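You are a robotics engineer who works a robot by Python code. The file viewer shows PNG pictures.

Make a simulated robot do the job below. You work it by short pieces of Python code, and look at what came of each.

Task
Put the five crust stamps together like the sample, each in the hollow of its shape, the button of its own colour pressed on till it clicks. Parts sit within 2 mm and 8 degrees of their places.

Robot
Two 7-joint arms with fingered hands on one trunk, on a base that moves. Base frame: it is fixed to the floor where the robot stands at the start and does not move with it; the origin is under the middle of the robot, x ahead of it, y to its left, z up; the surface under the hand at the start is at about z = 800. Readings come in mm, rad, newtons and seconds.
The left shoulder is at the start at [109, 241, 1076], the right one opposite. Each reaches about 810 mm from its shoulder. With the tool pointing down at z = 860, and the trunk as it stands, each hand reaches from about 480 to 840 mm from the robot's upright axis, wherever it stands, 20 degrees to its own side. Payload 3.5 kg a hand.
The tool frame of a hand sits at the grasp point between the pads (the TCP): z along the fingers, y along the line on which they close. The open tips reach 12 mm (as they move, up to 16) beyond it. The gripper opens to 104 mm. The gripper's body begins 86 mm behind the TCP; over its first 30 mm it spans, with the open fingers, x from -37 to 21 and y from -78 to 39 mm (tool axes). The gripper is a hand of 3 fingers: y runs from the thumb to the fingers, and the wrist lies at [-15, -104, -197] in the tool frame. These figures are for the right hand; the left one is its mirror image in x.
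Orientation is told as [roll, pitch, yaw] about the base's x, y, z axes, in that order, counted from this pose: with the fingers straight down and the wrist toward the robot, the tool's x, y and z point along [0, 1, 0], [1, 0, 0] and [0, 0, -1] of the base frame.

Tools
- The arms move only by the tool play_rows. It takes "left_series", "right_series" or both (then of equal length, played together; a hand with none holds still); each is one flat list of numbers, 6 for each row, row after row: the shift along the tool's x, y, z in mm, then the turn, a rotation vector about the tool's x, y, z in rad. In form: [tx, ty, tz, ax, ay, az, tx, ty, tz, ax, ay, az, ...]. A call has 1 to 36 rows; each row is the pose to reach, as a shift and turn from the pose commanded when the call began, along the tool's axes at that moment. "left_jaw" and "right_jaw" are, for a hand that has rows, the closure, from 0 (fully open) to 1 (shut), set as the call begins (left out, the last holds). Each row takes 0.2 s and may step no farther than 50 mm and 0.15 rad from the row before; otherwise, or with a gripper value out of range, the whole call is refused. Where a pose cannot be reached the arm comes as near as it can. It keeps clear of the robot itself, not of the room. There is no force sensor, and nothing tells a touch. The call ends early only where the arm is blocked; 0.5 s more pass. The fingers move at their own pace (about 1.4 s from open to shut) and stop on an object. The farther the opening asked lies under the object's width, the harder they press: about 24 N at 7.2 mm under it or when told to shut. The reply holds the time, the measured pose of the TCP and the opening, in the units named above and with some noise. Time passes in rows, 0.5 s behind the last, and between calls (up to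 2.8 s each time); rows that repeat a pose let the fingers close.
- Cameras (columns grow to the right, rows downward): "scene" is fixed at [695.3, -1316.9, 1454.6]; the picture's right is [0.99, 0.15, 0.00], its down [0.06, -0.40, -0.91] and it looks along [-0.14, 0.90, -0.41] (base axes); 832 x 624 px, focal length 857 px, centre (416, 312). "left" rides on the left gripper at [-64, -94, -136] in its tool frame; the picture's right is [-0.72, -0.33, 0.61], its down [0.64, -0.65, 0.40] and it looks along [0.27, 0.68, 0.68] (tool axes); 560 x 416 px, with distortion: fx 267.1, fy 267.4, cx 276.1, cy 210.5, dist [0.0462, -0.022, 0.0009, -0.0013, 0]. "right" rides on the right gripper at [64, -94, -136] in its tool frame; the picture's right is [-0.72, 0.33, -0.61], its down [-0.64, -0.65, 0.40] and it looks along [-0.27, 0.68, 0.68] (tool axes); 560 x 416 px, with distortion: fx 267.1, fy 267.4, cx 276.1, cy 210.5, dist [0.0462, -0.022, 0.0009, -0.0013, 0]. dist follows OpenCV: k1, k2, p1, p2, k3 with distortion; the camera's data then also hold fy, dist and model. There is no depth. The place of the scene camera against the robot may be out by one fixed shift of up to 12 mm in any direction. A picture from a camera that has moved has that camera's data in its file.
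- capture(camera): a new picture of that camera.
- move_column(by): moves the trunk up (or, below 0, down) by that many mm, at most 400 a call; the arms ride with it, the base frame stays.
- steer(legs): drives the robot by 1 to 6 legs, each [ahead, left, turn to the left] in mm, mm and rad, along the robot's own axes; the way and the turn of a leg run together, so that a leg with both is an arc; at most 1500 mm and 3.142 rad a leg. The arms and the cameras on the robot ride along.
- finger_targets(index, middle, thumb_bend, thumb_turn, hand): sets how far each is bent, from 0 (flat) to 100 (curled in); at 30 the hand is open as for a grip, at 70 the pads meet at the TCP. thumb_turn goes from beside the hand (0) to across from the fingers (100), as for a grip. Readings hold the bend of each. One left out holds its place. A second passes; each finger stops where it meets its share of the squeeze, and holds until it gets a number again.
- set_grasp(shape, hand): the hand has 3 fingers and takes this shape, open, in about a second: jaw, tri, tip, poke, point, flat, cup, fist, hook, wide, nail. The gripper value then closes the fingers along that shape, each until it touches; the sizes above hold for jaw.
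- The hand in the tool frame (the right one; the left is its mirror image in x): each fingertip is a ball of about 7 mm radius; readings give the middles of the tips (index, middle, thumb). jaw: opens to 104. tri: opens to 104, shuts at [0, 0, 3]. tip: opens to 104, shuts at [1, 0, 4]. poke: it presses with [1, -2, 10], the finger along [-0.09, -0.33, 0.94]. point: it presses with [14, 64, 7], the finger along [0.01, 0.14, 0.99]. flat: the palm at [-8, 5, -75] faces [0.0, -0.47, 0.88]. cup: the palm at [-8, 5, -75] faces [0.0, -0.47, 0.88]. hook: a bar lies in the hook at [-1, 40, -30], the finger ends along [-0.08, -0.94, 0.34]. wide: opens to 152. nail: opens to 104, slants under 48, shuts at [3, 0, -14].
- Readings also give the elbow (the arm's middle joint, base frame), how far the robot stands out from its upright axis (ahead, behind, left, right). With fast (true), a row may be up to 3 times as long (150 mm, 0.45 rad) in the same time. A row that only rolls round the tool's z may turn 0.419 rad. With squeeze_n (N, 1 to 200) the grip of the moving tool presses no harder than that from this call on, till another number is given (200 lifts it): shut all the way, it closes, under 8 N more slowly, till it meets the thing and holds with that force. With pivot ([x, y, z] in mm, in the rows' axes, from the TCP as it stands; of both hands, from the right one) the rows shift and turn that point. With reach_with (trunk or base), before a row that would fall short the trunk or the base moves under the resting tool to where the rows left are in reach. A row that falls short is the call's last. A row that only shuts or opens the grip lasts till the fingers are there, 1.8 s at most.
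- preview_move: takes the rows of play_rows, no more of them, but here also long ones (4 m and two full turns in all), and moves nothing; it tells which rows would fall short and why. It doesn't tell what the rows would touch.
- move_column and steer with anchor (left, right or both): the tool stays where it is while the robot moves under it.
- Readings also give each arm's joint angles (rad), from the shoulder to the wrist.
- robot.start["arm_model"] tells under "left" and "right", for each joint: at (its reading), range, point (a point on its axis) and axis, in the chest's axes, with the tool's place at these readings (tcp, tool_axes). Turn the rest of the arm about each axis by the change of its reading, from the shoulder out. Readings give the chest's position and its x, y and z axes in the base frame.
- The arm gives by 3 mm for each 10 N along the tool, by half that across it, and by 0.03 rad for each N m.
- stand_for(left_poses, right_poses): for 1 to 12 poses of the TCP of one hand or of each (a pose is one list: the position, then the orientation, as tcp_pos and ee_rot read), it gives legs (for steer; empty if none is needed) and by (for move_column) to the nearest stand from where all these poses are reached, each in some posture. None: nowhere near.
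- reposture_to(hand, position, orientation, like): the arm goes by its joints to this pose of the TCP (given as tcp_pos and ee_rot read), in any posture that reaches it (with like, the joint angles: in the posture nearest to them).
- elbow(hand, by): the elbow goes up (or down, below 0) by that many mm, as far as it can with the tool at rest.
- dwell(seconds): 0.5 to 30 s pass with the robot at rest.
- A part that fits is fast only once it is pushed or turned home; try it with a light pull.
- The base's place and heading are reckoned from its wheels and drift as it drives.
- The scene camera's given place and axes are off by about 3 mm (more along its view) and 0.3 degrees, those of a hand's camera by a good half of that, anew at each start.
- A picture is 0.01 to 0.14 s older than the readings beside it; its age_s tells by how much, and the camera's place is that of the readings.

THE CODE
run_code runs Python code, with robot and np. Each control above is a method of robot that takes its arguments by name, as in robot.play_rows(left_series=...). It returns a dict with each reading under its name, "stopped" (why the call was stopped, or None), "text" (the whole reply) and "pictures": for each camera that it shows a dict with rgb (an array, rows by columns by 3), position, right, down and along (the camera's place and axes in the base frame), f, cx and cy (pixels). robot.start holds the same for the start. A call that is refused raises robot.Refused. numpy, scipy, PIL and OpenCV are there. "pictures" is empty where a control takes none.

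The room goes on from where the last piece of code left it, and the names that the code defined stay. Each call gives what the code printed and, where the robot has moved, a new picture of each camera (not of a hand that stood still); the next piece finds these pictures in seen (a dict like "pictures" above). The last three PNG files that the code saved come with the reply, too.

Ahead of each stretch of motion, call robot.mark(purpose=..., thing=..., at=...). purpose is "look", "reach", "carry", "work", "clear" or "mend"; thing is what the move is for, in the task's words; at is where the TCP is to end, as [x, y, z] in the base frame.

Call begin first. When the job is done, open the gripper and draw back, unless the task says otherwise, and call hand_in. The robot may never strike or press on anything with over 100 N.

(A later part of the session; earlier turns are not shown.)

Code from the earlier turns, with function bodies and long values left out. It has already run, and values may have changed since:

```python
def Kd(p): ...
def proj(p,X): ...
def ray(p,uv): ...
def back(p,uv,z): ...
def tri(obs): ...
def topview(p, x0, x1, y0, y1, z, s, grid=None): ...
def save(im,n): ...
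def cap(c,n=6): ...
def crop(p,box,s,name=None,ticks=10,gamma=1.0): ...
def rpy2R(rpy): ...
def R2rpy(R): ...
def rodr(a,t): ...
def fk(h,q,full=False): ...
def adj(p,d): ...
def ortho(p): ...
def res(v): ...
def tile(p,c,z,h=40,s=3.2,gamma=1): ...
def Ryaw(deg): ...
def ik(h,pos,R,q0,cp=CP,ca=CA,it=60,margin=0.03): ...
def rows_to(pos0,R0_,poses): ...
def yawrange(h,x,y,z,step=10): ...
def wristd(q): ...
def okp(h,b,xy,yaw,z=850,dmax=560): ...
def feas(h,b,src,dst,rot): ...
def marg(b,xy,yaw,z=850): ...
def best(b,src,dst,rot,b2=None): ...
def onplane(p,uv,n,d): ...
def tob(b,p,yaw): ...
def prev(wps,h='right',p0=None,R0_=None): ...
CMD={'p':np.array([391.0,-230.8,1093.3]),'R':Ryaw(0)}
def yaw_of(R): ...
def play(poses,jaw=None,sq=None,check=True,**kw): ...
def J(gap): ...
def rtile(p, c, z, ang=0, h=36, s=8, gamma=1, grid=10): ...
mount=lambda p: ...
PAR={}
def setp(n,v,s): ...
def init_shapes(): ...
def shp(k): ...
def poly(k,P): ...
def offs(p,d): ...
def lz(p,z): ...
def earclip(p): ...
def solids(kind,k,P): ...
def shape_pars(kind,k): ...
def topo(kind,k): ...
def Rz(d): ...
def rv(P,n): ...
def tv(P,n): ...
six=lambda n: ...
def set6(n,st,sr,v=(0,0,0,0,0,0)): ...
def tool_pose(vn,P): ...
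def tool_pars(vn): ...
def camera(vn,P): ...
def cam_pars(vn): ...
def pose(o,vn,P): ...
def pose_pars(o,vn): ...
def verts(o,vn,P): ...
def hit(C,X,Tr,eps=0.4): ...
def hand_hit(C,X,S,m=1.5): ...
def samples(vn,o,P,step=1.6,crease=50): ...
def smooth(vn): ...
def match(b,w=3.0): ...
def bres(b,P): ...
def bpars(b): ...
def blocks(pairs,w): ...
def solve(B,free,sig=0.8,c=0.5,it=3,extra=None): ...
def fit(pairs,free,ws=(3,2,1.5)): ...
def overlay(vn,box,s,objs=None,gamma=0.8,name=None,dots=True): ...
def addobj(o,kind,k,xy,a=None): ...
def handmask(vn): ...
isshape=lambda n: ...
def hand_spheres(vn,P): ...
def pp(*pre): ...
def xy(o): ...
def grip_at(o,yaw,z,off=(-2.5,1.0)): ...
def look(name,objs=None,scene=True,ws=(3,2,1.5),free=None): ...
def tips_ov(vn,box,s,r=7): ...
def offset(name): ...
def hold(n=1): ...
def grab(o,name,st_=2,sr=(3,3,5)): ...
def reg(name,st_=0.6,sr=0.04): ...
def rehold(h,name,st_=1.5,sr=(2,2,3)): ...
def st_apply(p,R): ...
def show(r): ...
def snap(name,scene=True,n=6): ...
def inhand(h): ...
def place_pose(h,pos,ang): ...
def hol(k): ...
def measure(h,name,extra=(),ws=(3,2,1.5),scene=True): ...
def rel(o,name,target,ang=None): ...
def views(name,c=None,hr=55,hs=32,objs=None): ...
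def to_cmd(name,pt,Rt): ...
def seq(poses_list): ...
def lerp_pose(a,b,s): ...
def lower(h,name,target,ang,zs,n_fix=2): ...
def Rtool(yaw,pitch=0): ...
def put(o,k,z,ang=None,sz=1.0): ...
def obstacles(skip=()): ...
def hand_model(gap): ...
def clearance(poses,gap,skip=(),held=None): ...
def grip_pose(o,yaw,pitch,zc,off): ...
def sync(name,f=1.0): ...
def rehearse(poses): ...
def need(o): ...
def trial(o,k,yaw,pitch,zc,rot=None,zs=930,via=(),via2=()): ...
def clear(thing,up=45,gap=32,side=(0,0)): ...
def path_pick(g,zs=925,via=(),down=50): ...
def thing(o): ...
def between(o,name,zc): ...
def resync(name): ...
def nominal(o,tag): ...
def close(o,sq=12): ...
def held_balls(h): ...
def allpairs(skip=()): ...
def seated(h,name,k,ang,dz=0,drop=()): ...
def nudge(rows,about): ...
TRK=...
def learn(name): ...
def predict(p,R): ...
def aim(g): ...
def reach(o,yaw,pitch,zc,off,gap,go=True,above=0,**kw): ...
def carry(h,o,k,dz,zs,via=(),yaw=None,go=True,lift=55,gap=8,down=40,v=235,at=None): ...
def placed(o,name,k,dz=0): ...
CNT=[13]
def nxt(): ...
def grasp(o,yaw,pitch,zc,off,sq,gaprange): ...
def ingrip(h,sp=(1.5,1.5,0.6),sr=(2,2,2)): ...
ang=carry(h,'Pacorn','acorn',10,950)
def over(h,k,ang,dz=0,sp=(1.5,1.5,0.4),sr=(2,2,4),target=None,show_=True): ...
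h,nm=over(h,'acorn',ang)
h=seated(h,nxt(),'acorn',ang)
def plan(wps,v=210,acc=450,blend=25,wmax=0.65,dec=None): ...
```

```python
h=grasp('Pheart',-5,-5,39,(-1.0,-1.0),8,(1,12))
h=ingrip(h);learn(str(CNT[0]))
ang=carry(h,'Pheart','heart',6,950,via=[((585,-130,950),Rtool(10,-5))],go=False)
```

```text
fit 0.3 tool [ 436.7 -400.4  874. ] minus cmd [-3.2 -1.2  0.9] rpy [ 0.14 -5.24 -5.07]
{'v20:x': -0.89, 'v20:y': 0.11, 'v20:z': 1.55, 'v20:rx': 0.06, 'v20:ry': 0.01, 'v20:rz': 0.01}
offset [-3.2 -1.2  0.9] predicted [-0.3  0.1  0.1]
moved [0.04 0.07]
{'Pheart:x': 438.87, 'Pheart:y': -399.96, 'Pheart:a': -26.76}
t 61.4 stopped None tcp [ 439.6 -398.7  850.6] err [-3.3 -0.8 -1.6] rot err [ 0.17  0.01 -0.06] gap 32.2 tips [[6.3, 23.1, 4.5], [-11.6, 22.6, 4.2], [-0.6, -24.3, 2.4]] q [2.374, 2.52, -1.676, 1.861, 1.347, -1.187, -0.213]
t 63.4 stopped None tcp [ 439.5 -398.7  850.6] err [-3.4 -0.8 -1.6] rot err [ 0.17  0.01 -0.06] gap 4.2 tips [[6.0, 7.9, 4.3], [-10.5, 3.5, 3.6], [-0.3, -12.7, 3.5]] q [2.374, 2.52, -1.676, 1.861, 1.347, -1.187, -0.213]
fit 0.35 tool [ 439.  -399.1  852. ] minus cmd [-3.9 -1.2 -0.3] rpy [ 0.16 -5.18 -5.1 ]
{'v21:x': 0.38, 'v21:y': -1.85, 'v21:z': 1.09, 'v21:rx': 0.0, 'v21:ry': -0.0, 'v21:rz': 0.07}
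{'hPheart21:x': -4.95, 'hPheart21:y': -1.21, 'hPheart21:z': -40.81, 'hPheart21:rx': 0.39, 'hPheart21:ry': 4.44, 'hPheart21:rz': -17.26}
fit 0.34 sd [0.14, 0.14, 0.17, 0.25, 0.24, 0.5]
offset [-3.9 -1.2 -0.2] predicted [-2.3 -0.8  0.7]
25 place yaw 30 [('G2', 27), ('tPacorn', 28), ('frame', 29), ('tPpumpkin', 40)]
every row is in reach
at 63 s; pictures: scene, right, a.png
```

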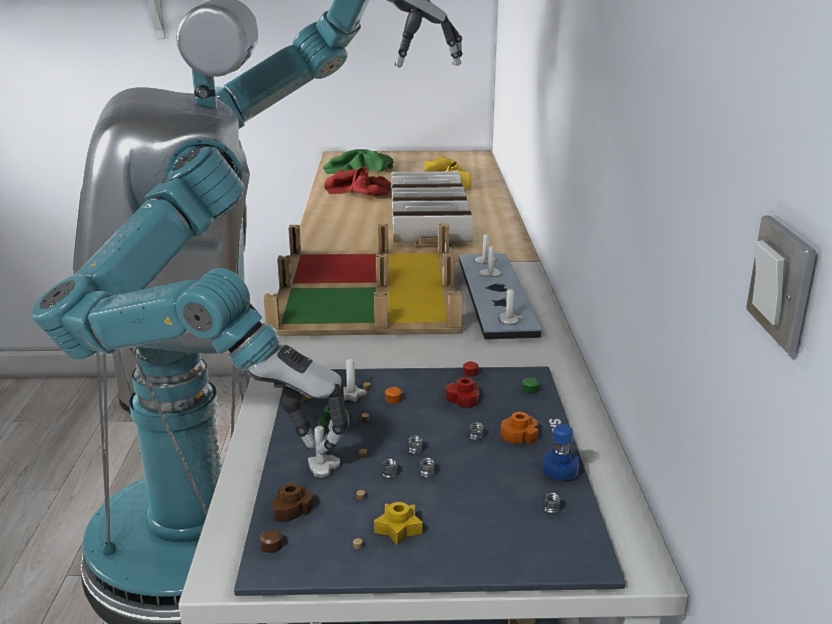

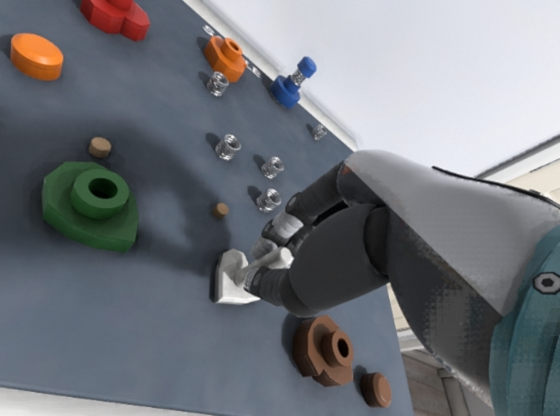

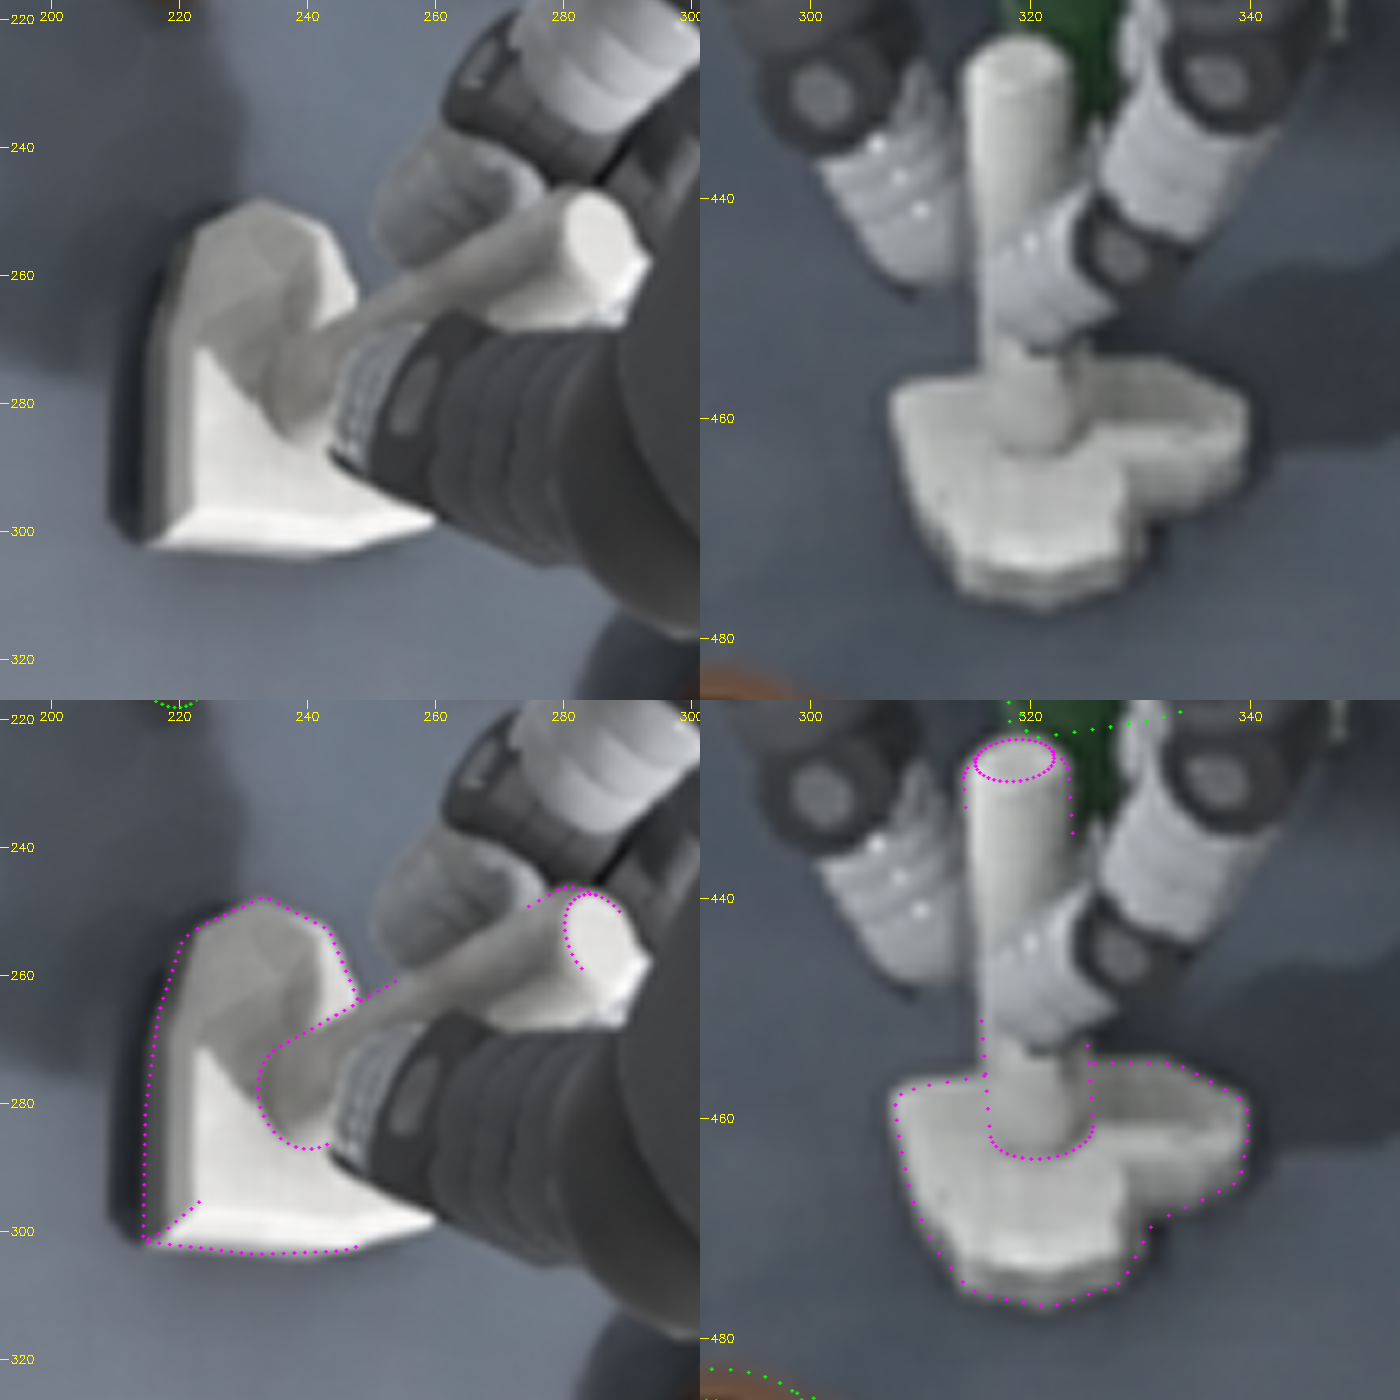

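```python
ang=carry(h,'Pheart','heart',6,950,via=[((585,-130,950),Rtool(10,-5))])
h,nm=over(h,'heart',ang)
```

```text
25 place yaw 30 [('G2', 27), ('tPacorn', 28), ('frame', 29), ('tPpumpkin', 40)]
t 68.6 stopped None tcp [624.5 229.2 866.2] err [-2.9 -1.2  1.7] rot err [ 0.16 -0.06 -0.29] gap 2.4 tips [[6.0, 7.9, 4.3], [-10.5, 3.5, 3.6], [1.3, -11.9, 3.0]] q [1.927, 0.724, -1.798, 1.782, 0.948, -1.03, 1.175]
fit 0.27 tool [623.9 230.8 866.5] minus cmd [-3.5  0.3  2. ] rpy [-0.23 -4.75 29.54]
{'v22:x': -0.02, 'v22:y': 1.79, 'v22:z': -0.21, 'v22:rx': 0.03, 'v22:ry': 0.01, 'v22:rz': -0.03}
{'hPheart22:x': -5.63, 'hPheart22:y': -1.2, 'hPheart22:z': -40.59, 'hPheart22:rx': 0.64, 'hPheart22:ry': 6.14, 'hPheart22:rz': -18.72}
fit 0.27 sd [0.18, 0.15, 0.27, 0.34, 0.33, 0.6]
hPheart22 off [-0.9  -0.39  7.04] lean xy deg [1.42 0.33] turn -1.67
offset [-3.5  0.3  2. ] predicted [-3.1  0.6  1.1]
at 69 s; pictures: scene, right, a.png
```

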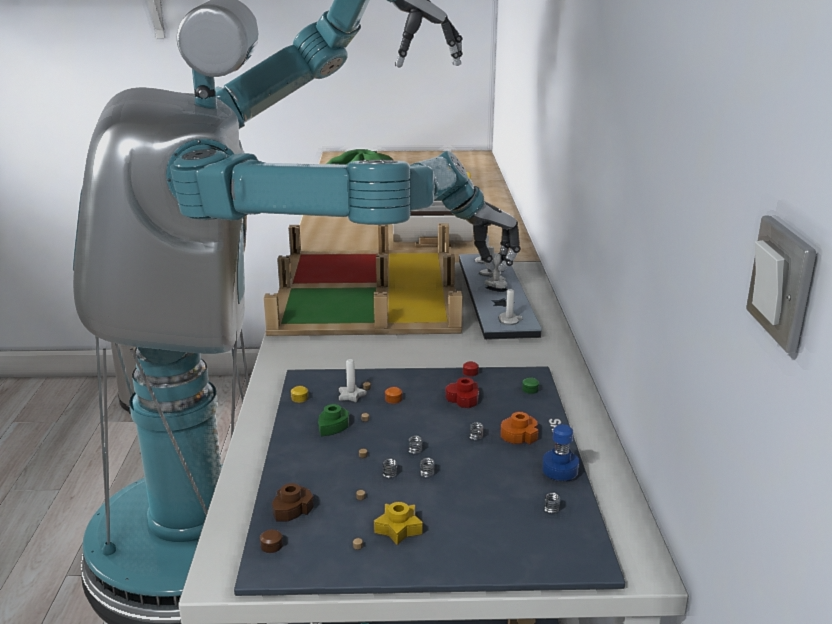

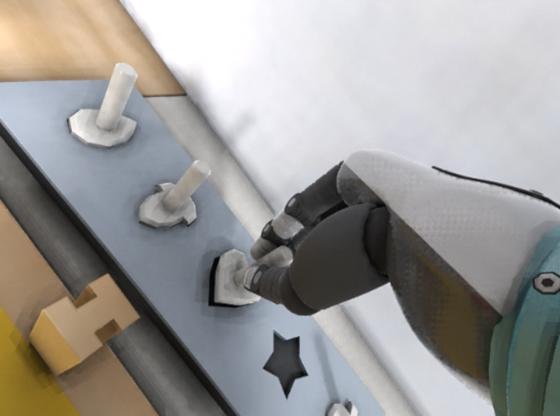

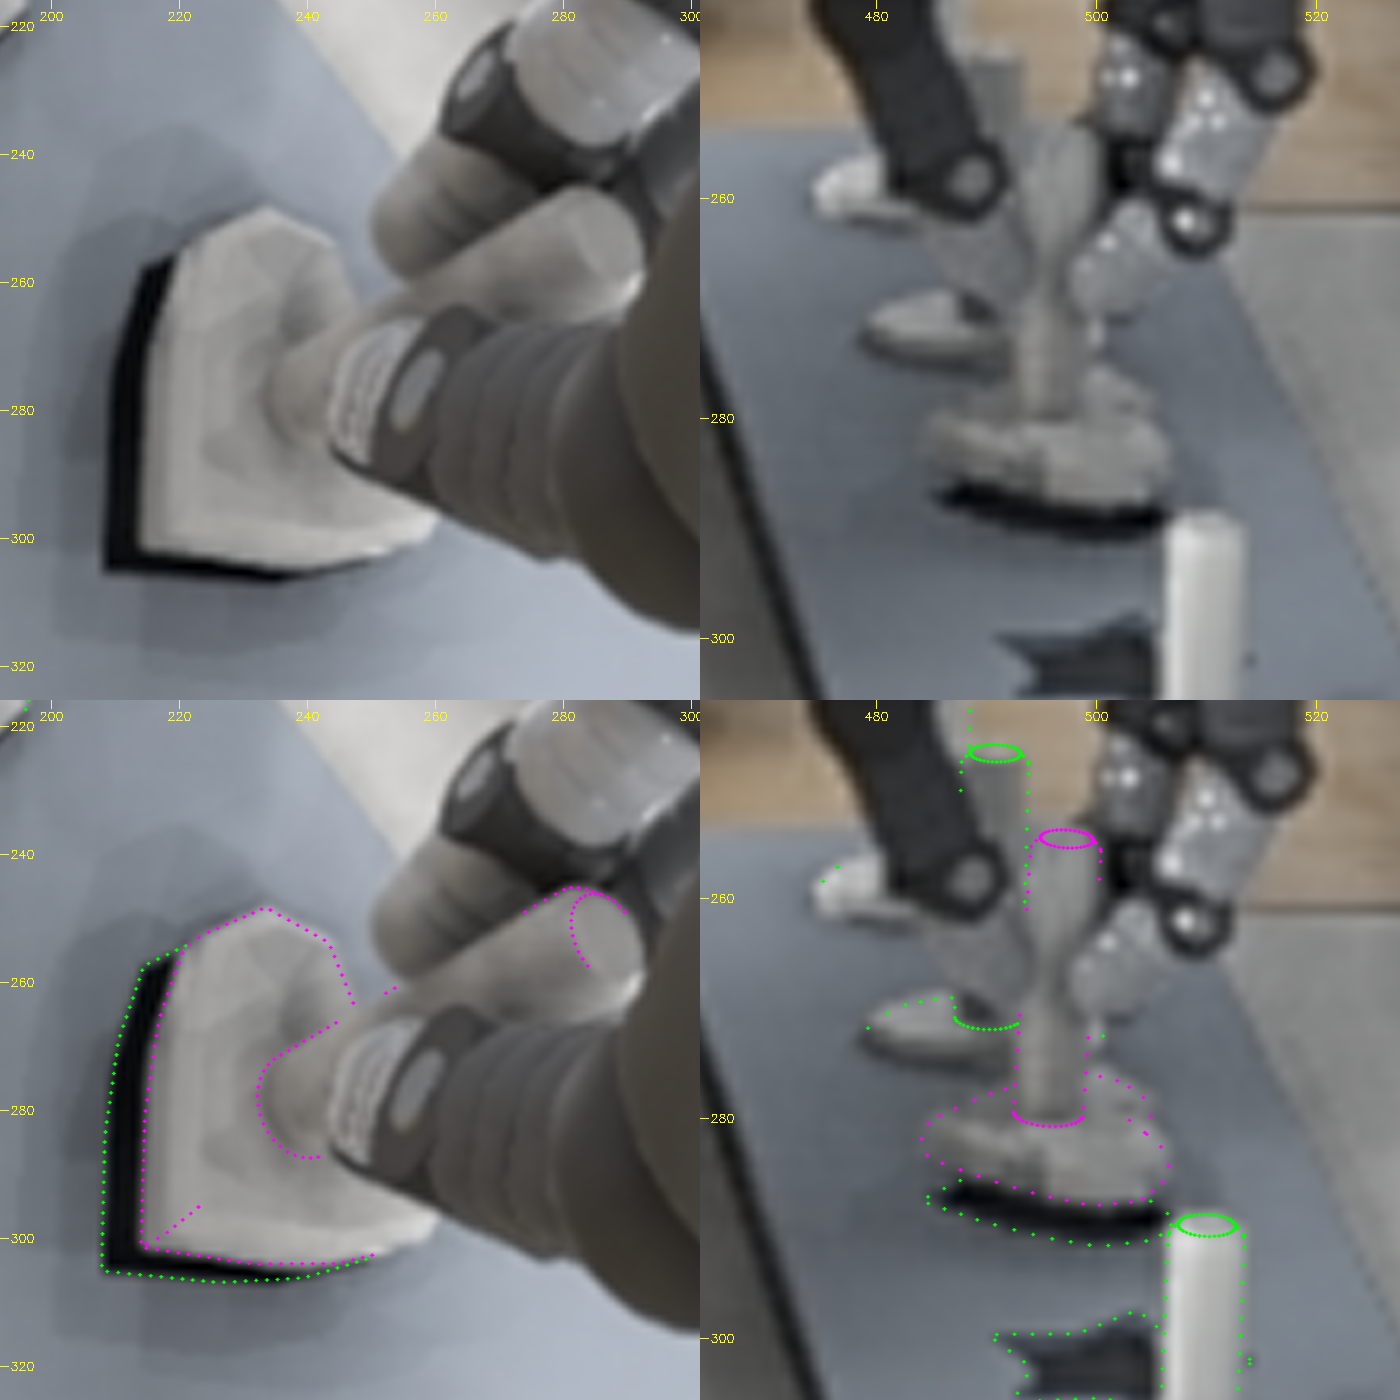

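```python
r=play(lower(h,nm,hol('heart'),ang,[5.5,3.5,1.5,0,-1.8,-3.5,-4.5],n_fix=2))
h=seated(h,nxt(),'heart',ang);print(offset(str(CNT[0]))[0])
```

```text
t 70.3 stopped None tcp [625.5 230.6 854.5] err [-1.7  0.   1.6] rot err [ 0.17  0.04 -0.16] gap 2.8 tips [[5.8, 7.3, 4.5], [-10.5, 3.5, 3.6], [1.3, -11.9, 3.0]] q [1.897, 0.731, -1.805, 1.789, 0.887, -0.995, 1.176]
fit 0.18 tool [624.7 231.6 855. ] minus cmd [-2.5  1.   2.1] rpy [-0.85 -6.23 31.35]
{'v23:x': -1.15, 'v23:y': -0.09, 'v23:z': 1.61, 'v23:rx': -0.01, 'v23:ry': 0.01, 'v23:rz': 0.02}
{'hPheart23:x': -5.44, 'hPheart23:y': -1.35, 'hPheart23:z': -40.27, 'hPheart23:rx': 0.65, 'hPheart23:ry': 5.88, 'hPheart23:rz': -19.95}
fit 0.2 sd [0.33, 0.27, 0.44, 0.41, 0.34, 1.08]
hPheart23 off [ 1.36  0.53 -4.07] lean xy deg [-0.4  -0.01] turn -1.13
[-2.47305348  0.96151743  2.07098315]
at 70 s; pictures: scene, right, a.png
```

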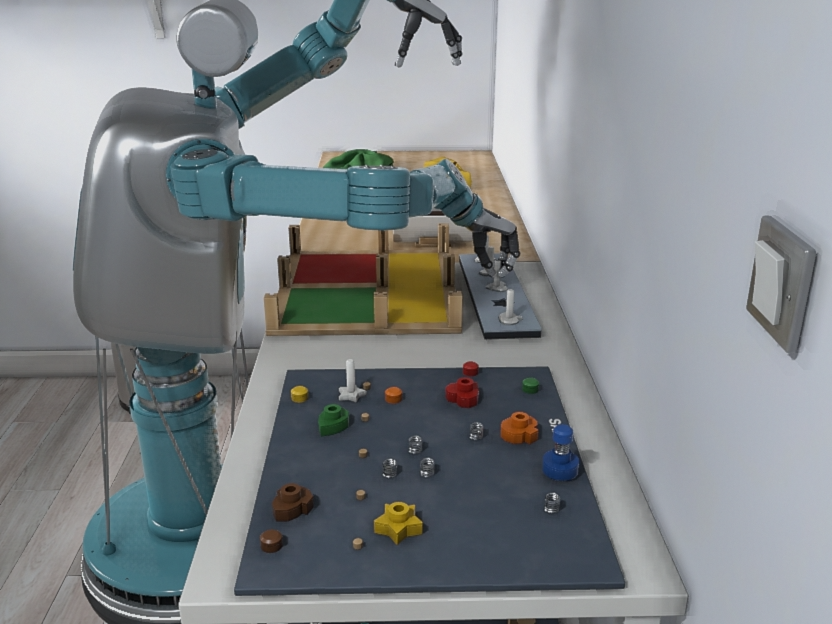

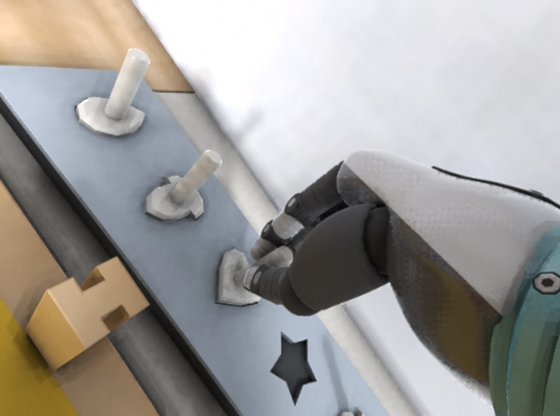

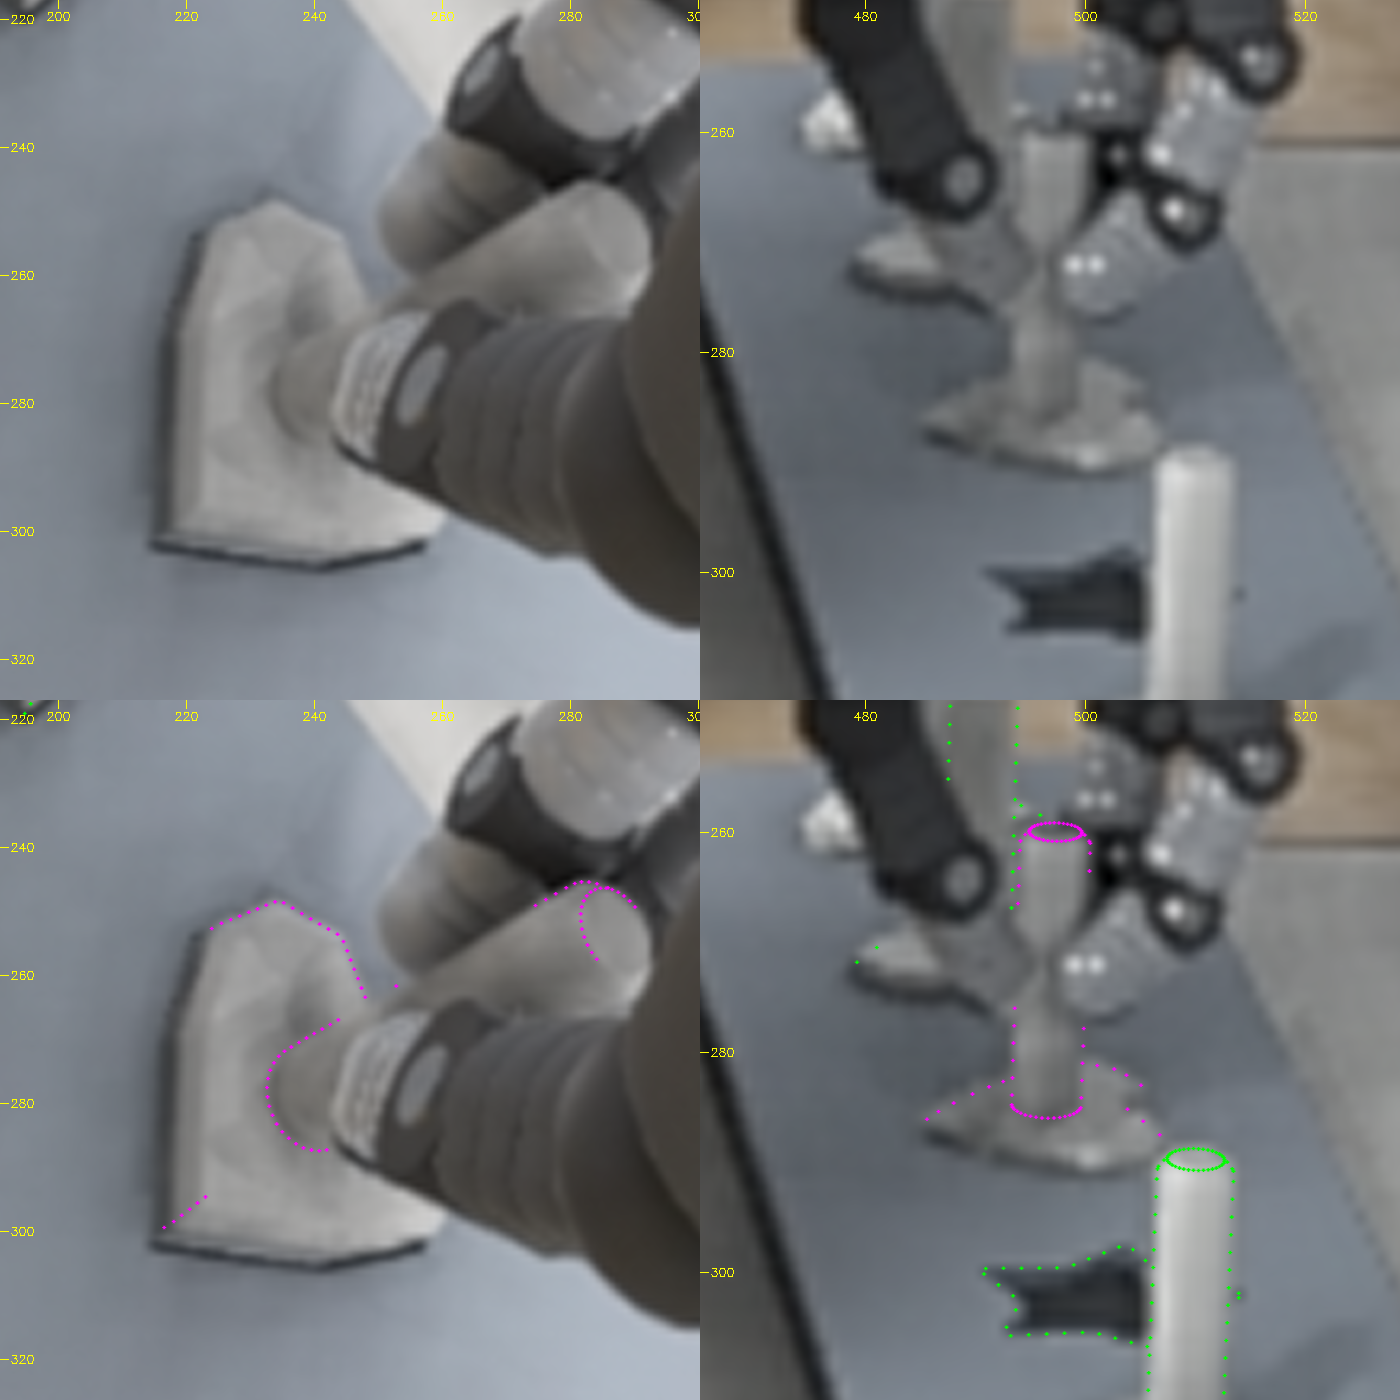

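```python
put('Pheart','heart',-4)
r=clear('heart plunger',up=48)
placed('tPheart',nxt(),'heart')
for y in (30,45,60,75): print('star',y,round(y+need('Pstar')),trial('Pstar','star',y,-5.5,39));reach('Pstar',y,-5.5,39,(-1.0,-1.0),32,go=False,above=20)
```

```text
t 72.7 stopped None tcp [624.1 231.1 901.2] err [-3.1  0.5  0.3] rot err [ 0.17  0.04 -0.16] gap 30.2 tips [[5.9, 23.2, 3.8], [-9.9, 24.3, 3.8], [0.4, -24.2, 2.8]] q [1.998, 0.738, -1.778, 1.801, 1.011, -1.049, 1.114]
fit 0.18 tool [624.1 231.8 902.9] minus cmd [-3.1  1.2  1.9] rpy [-0.88 -6.09 31.32]
{'v24:x': -0.71, 'v24:y': 0.21, 'v24:z': -0.13, 'v24:rx': 0.02, 'v24:ry': 0.01, 'v24:rz': -0.01}
{'tPheart:x': 624.38, 'tPheart:y': 229.33, 'tPheart:z': 814.87, 'tPheart:rx': 0.0, 'tPheart:ry': -0.19, 'tPheart:rz': 12.21}
fit 0.22 sd [0.27, 0.19, 0.35, 0.32, 0.28, 1.03]
tPheart off [ 0.9   0.46 -3.63] lean xy deg [-0.19 -0.  ] turn -0.27
offset [-3.1  1.2  1.9] predicted [-3.2  0.5  1.4]
star 30 29 every row is in reach
19 [('Pstar', 6), ('tPheart', 19), ('frame', 33), ('Bpumpkin', 44)]
every row is in reach
star 45 44 every row is in reach
19 [('Pstar', 6), ('tPheart', 19), ('frame', 33), ('G0', 45)]
every row is in reach
star 60 59 every row is in reach
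19 [('Pstar', 7), ('tPheart', 19), ('frame', 33), ('G0', 45)]
every row is in reach
star 75 74 every row is in reach
19 [('Pstar', 8), ('tPheart', 19), ('frame', 33), ('G0', 44)]
every row is in reach
at 73 s; pictures: scene, right, a.png
```

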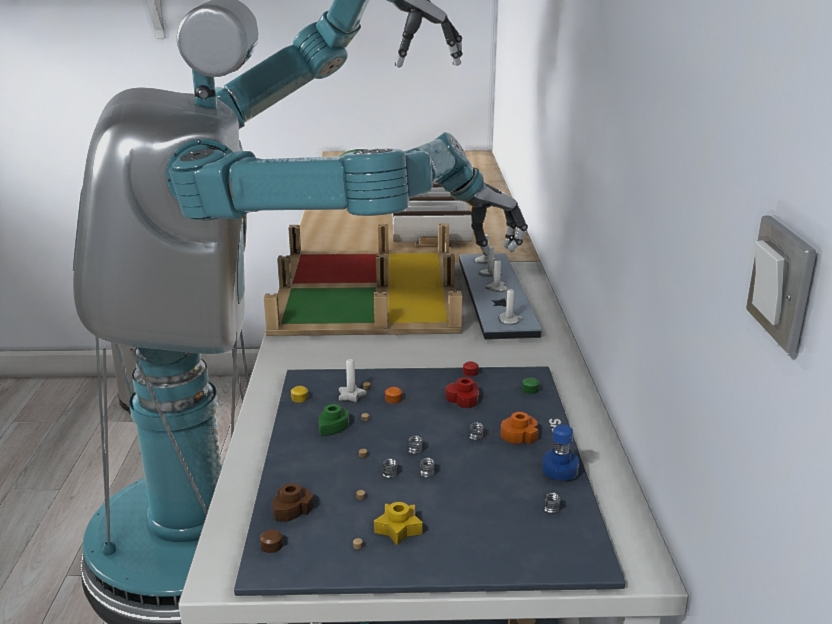

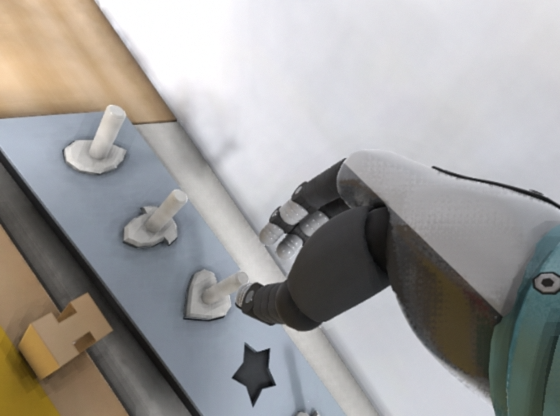

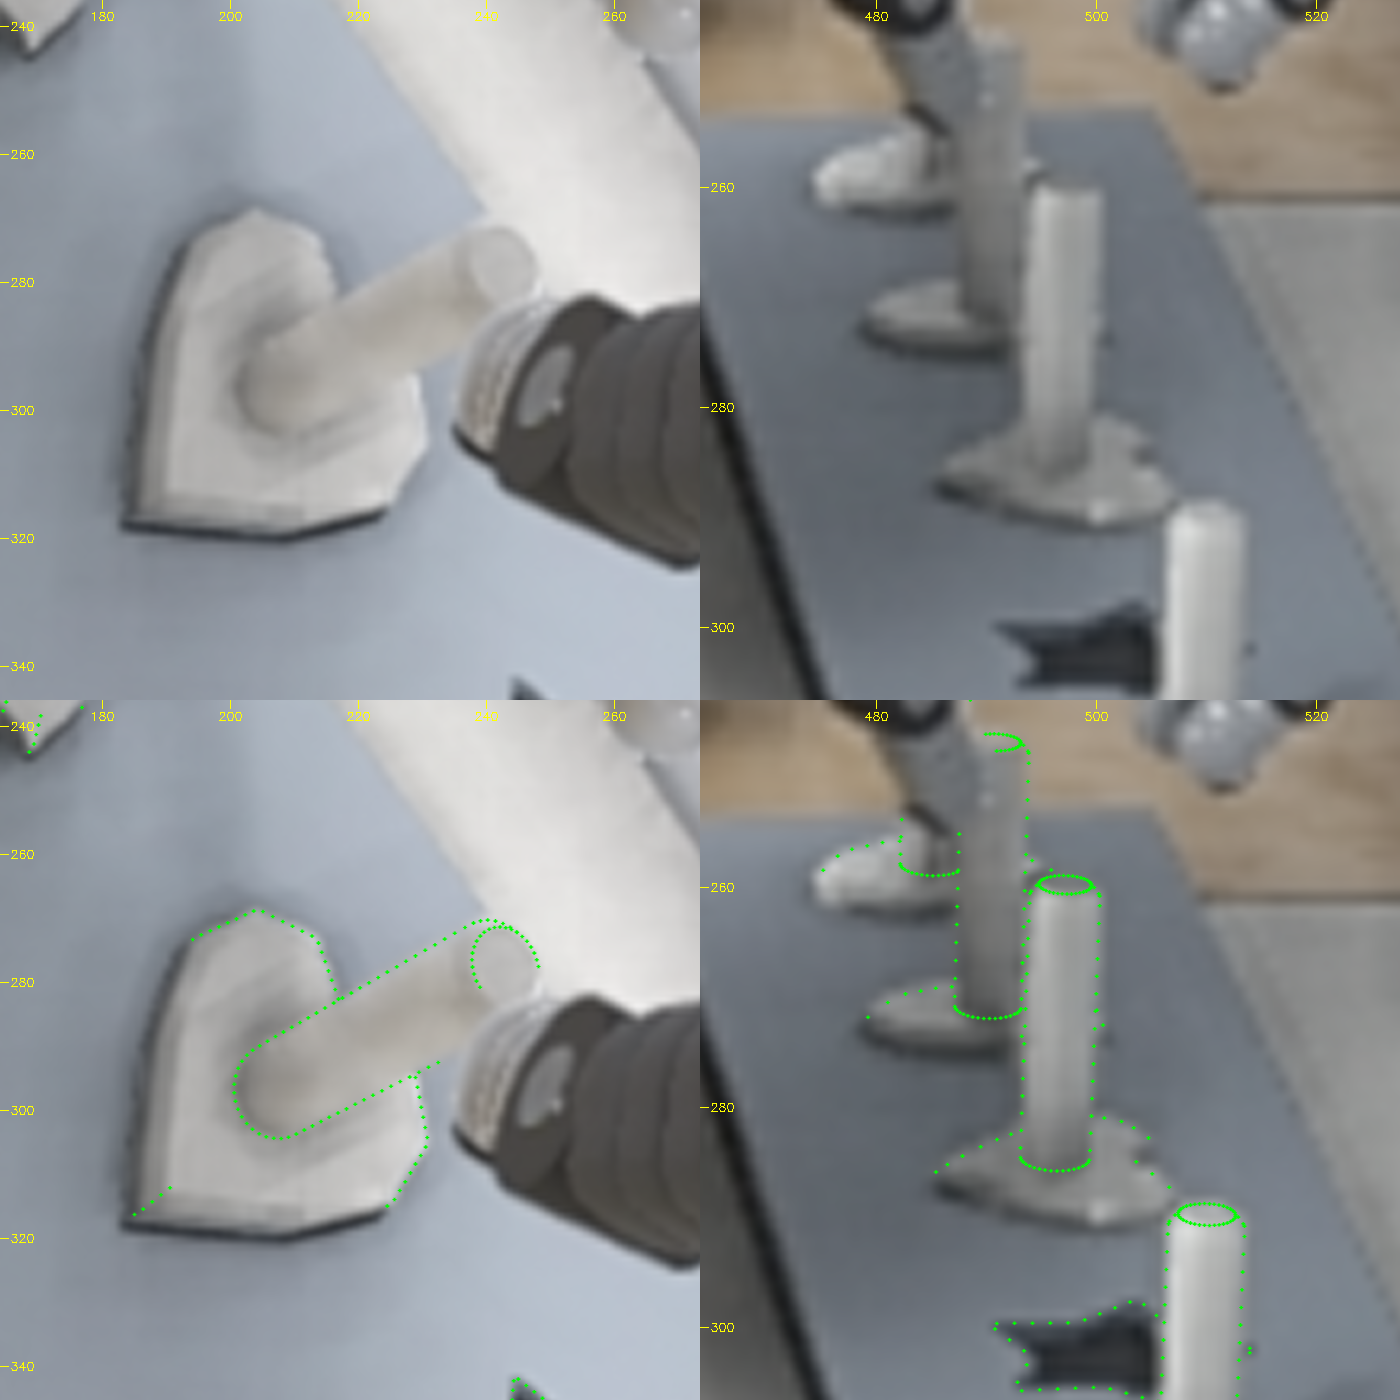

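```python
r=reach('Pstar',45,-5.5,39,(-1.0,-1.0),32,above=20)
```

```text
19 [('Pstar', 6), ('tPheart', 19), ('frame', 33), ('G0', 45)]
t 77.5 stopped None tcp [ 434.6 -210.3  872.6] err [-3.5 -1.4  0.2] rot err [ 0.16 -0.15  0.06] gap 30.2 tips [[5.9, 23.2, 3.8], [-9.9, 24.3, 3.8], [0.4, -24.2, 2.8]] q [2.232, 2.409, -1.719, 2.154, 1.831, -1.239, -0.656]
at 78 s; pictures: scene, right
```

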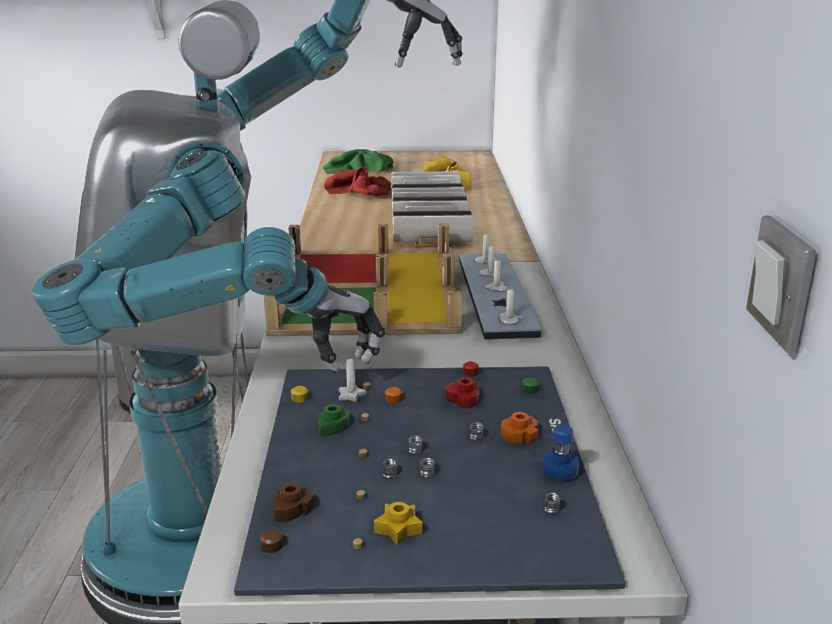

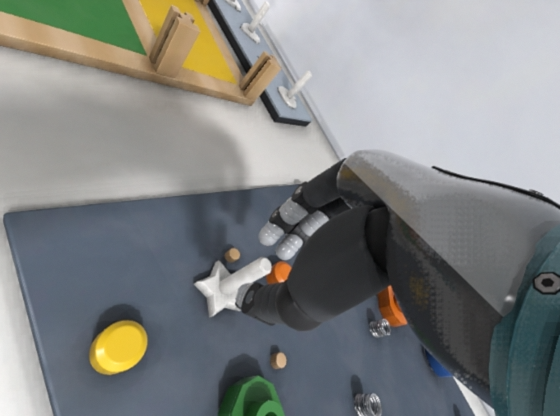

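```python
h=grasp('Pstar',45,-5.5,39,(-1.0,-1.0),8,(1,12))
h=ingrip(h);learn(str(CNT[0]))
ang=carry(h,'Pstar','star',6,950,go=False)
```

```text
fit 0.29 tool [ 433.  -209.1  873.5] minus cmd [-5.1 -0.2  1.1] rpy [-0.09 -5.81 45.09]
{'v25:x': -0.52, 'v25:y': -0.39, 'v25:z': -0.02, 'v25:rx': -0.02, 'v25:ry': 0.01, 'v25:rz': -0.03}
offset [-5.1 -0.2  1.1] predicted [-3.5 -0.3  0.8]
moved [-0.   -0.08]
{'Pstar:x': 434.69, 'Pstar:y': -210.49, 'Pstar:a': 13.55}
t 78.6 stopped None tcp [ 435.5 -210.   853.7] err [-4.1 -0.9  1.6] rot err [ 0.16 -0.15 -0.06] gap 30.2 tips [[5.9, 23.2, 3.8], [-9.9, 24.3, 3.8], [0.4, -24.2, 2.8]] q [2.251, 2.421, -1.794, 2.143, 1.794, -1.203, -0.688]
t 80.2 stopped None tcp [ 435.6 -209.5  854.1] err [-4.  -0.4  2. ] rot err [ 0.08 -0.07  0.11] gap 1.8 tips [[6.1, 2.6, 3.6], [-10.8, 5.8, 2.3], [-1.5, -14.7, 2.7]] q [2.251, 2.419, -1.792, 2.145, 1.792, -1.204, -0.686]
fit 0.29 tool [ 435.  -208.7  854. ] minus cmd [-4.5  0.3  1.9] rpy [-3.000e-02 -5.750e+00  4.507e+01]
{'v26:x': 0.7, 'v26:y': -0.21, 'v26:z': -0.8, 'v26:rx': -0.03, 'v26:ry': 0.01, 'v26:rz': -0.0}
{'hPstar26:x': -6.53, 'hPstar26:y': -2.97, 'hPstar26:z': -41.69, 'hPstar26:rx': 2.17, 'hPstar26:ry': 3.08, 'hPstar26:rz': -31.46}
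fit 0.3 sd [0.15, 0.14, 0.22, 0.41, 0.43, 0.35]
offset [-4.5  0.3  1.9] predicted [-4.5 -0.2  1. ]
20 place yaw 44 [('G0', 4), ('tPpumpkin', 25), ('Bpumpkin', 25), ('tPheart', 28)]
every row is in reach
at 80 s; pictures: scene, right, a.png
```

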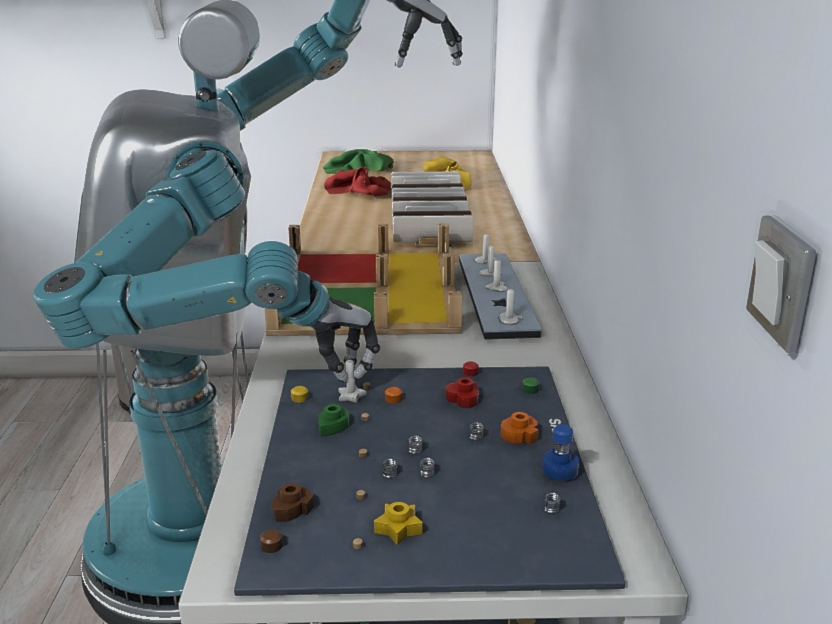

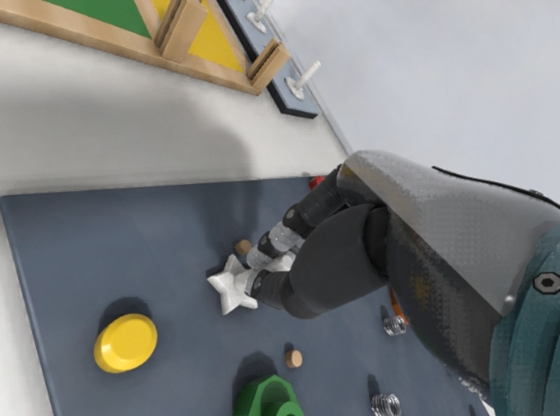

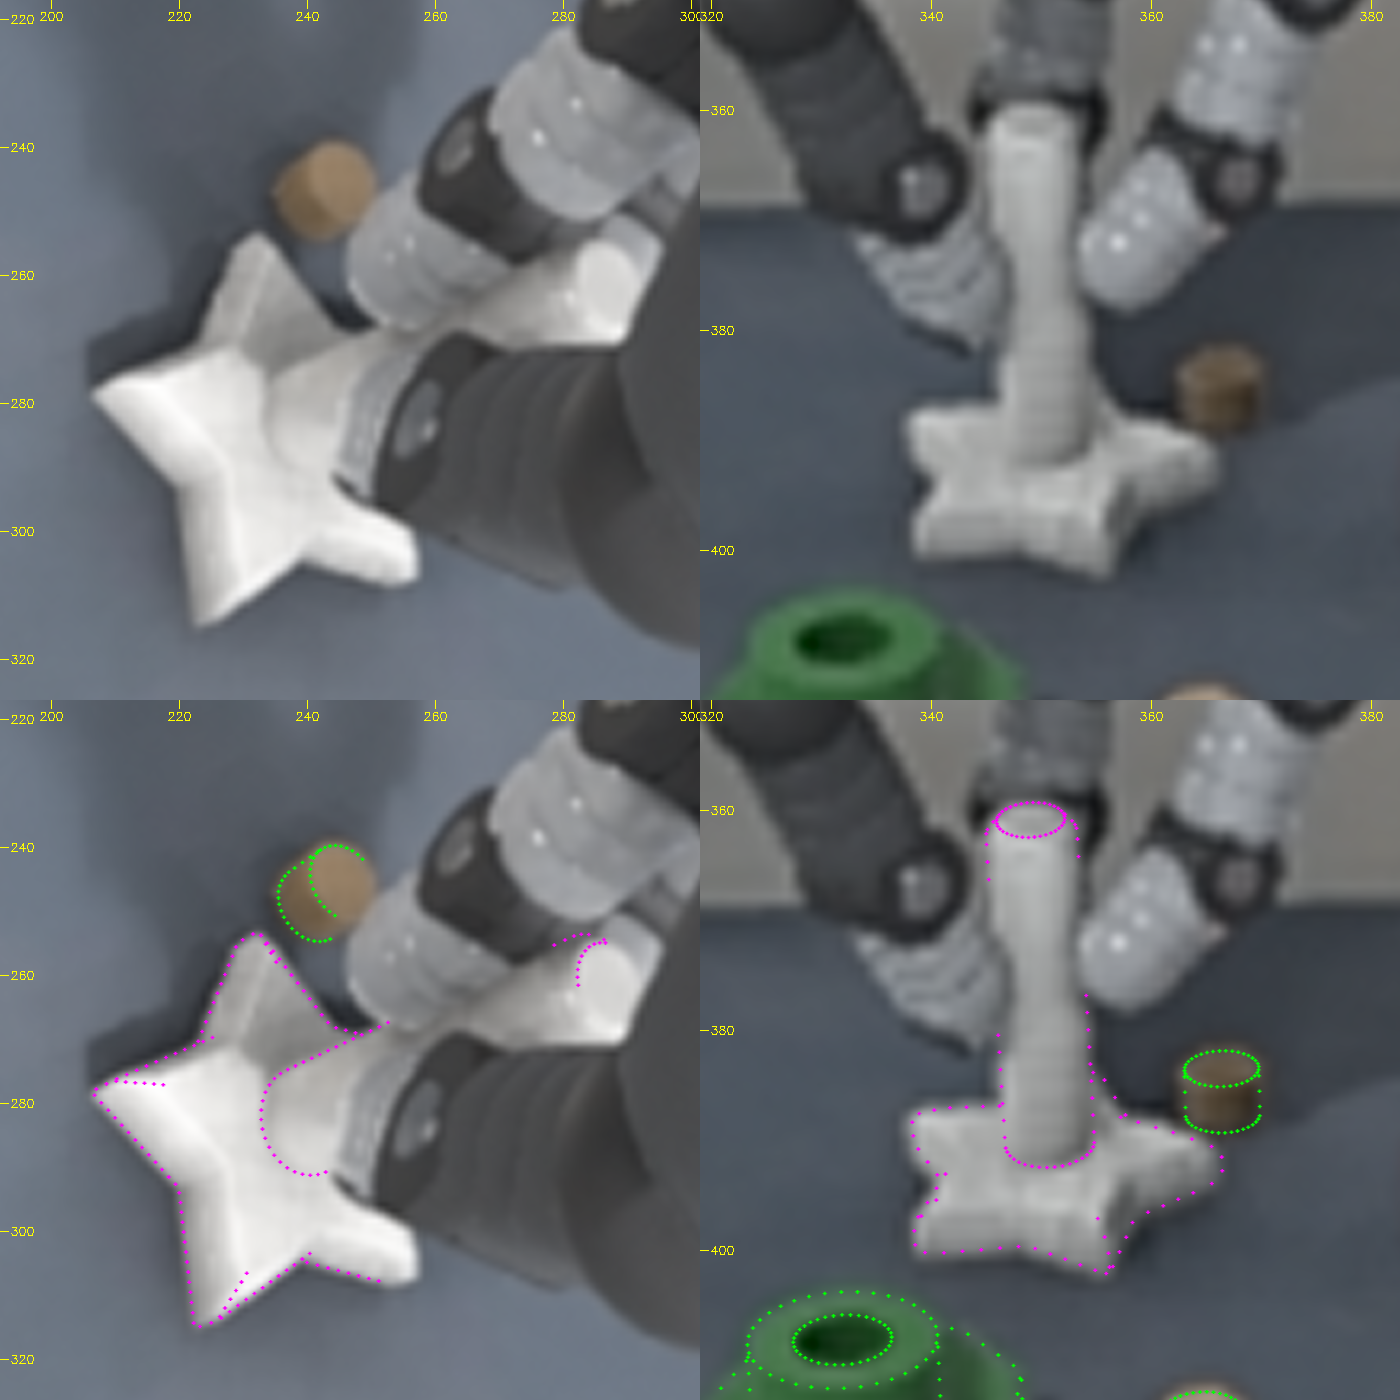

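```python
ang=carry(h,'Pstar','star',7,950)
h,nm=over(h,'star',ang)
```

```text
20 place yaw 44 [('G0', 4), ('tPpumpkin', 25), ('Bpumpkin', 25), ('frame', 28)]
t 84.6 stopped None tcp [642.1 163.  866.4] err [-0.8  0.8  0.8] rot err [-0.12  0.04  0.13] gap 0.0 tips [[4.1, -4.3, 1.0], [-10.6, 7.3, 3.7], [-0.5, -13.0, 2.5]] q [1.936, 0.948, -1.772, 1.782, 1.19, -0.86, 0.623]
fit 0.3 tool [640.1 163.6 867.1] minus cmd [-2.8  1.4  1.5] rpy [-2.29 -3.09 44.11]
{'v27:x': -1.23, 'v27:y': 0.76, 'v27:z': -0.44, 'v27:rx': 0.0, 'v27:ry': 0.0, 'v27:rz': 0.0}
{'hPstar27:x': -5.0, 'hPstar27:y': -1.92, 'hPstar27:z': -41.87, 'hPstar27:rx': 3.95, 'hPstar27:ry': 4.49, 'hPstar27:rz': -29.73}
fit 0.32 sd [0.34, 0.33, 0.33, 0.98, 1.05, 0.75]
hPstar27 off [1.15 2.45 6.57] lean xy deg [ 2.16 -0.23] turn 1.86
offset [-2.8  1.4  1.5] predicted [-3.5  0.7  1.8]
at 85 s; pictures: scene, right, a.png
```

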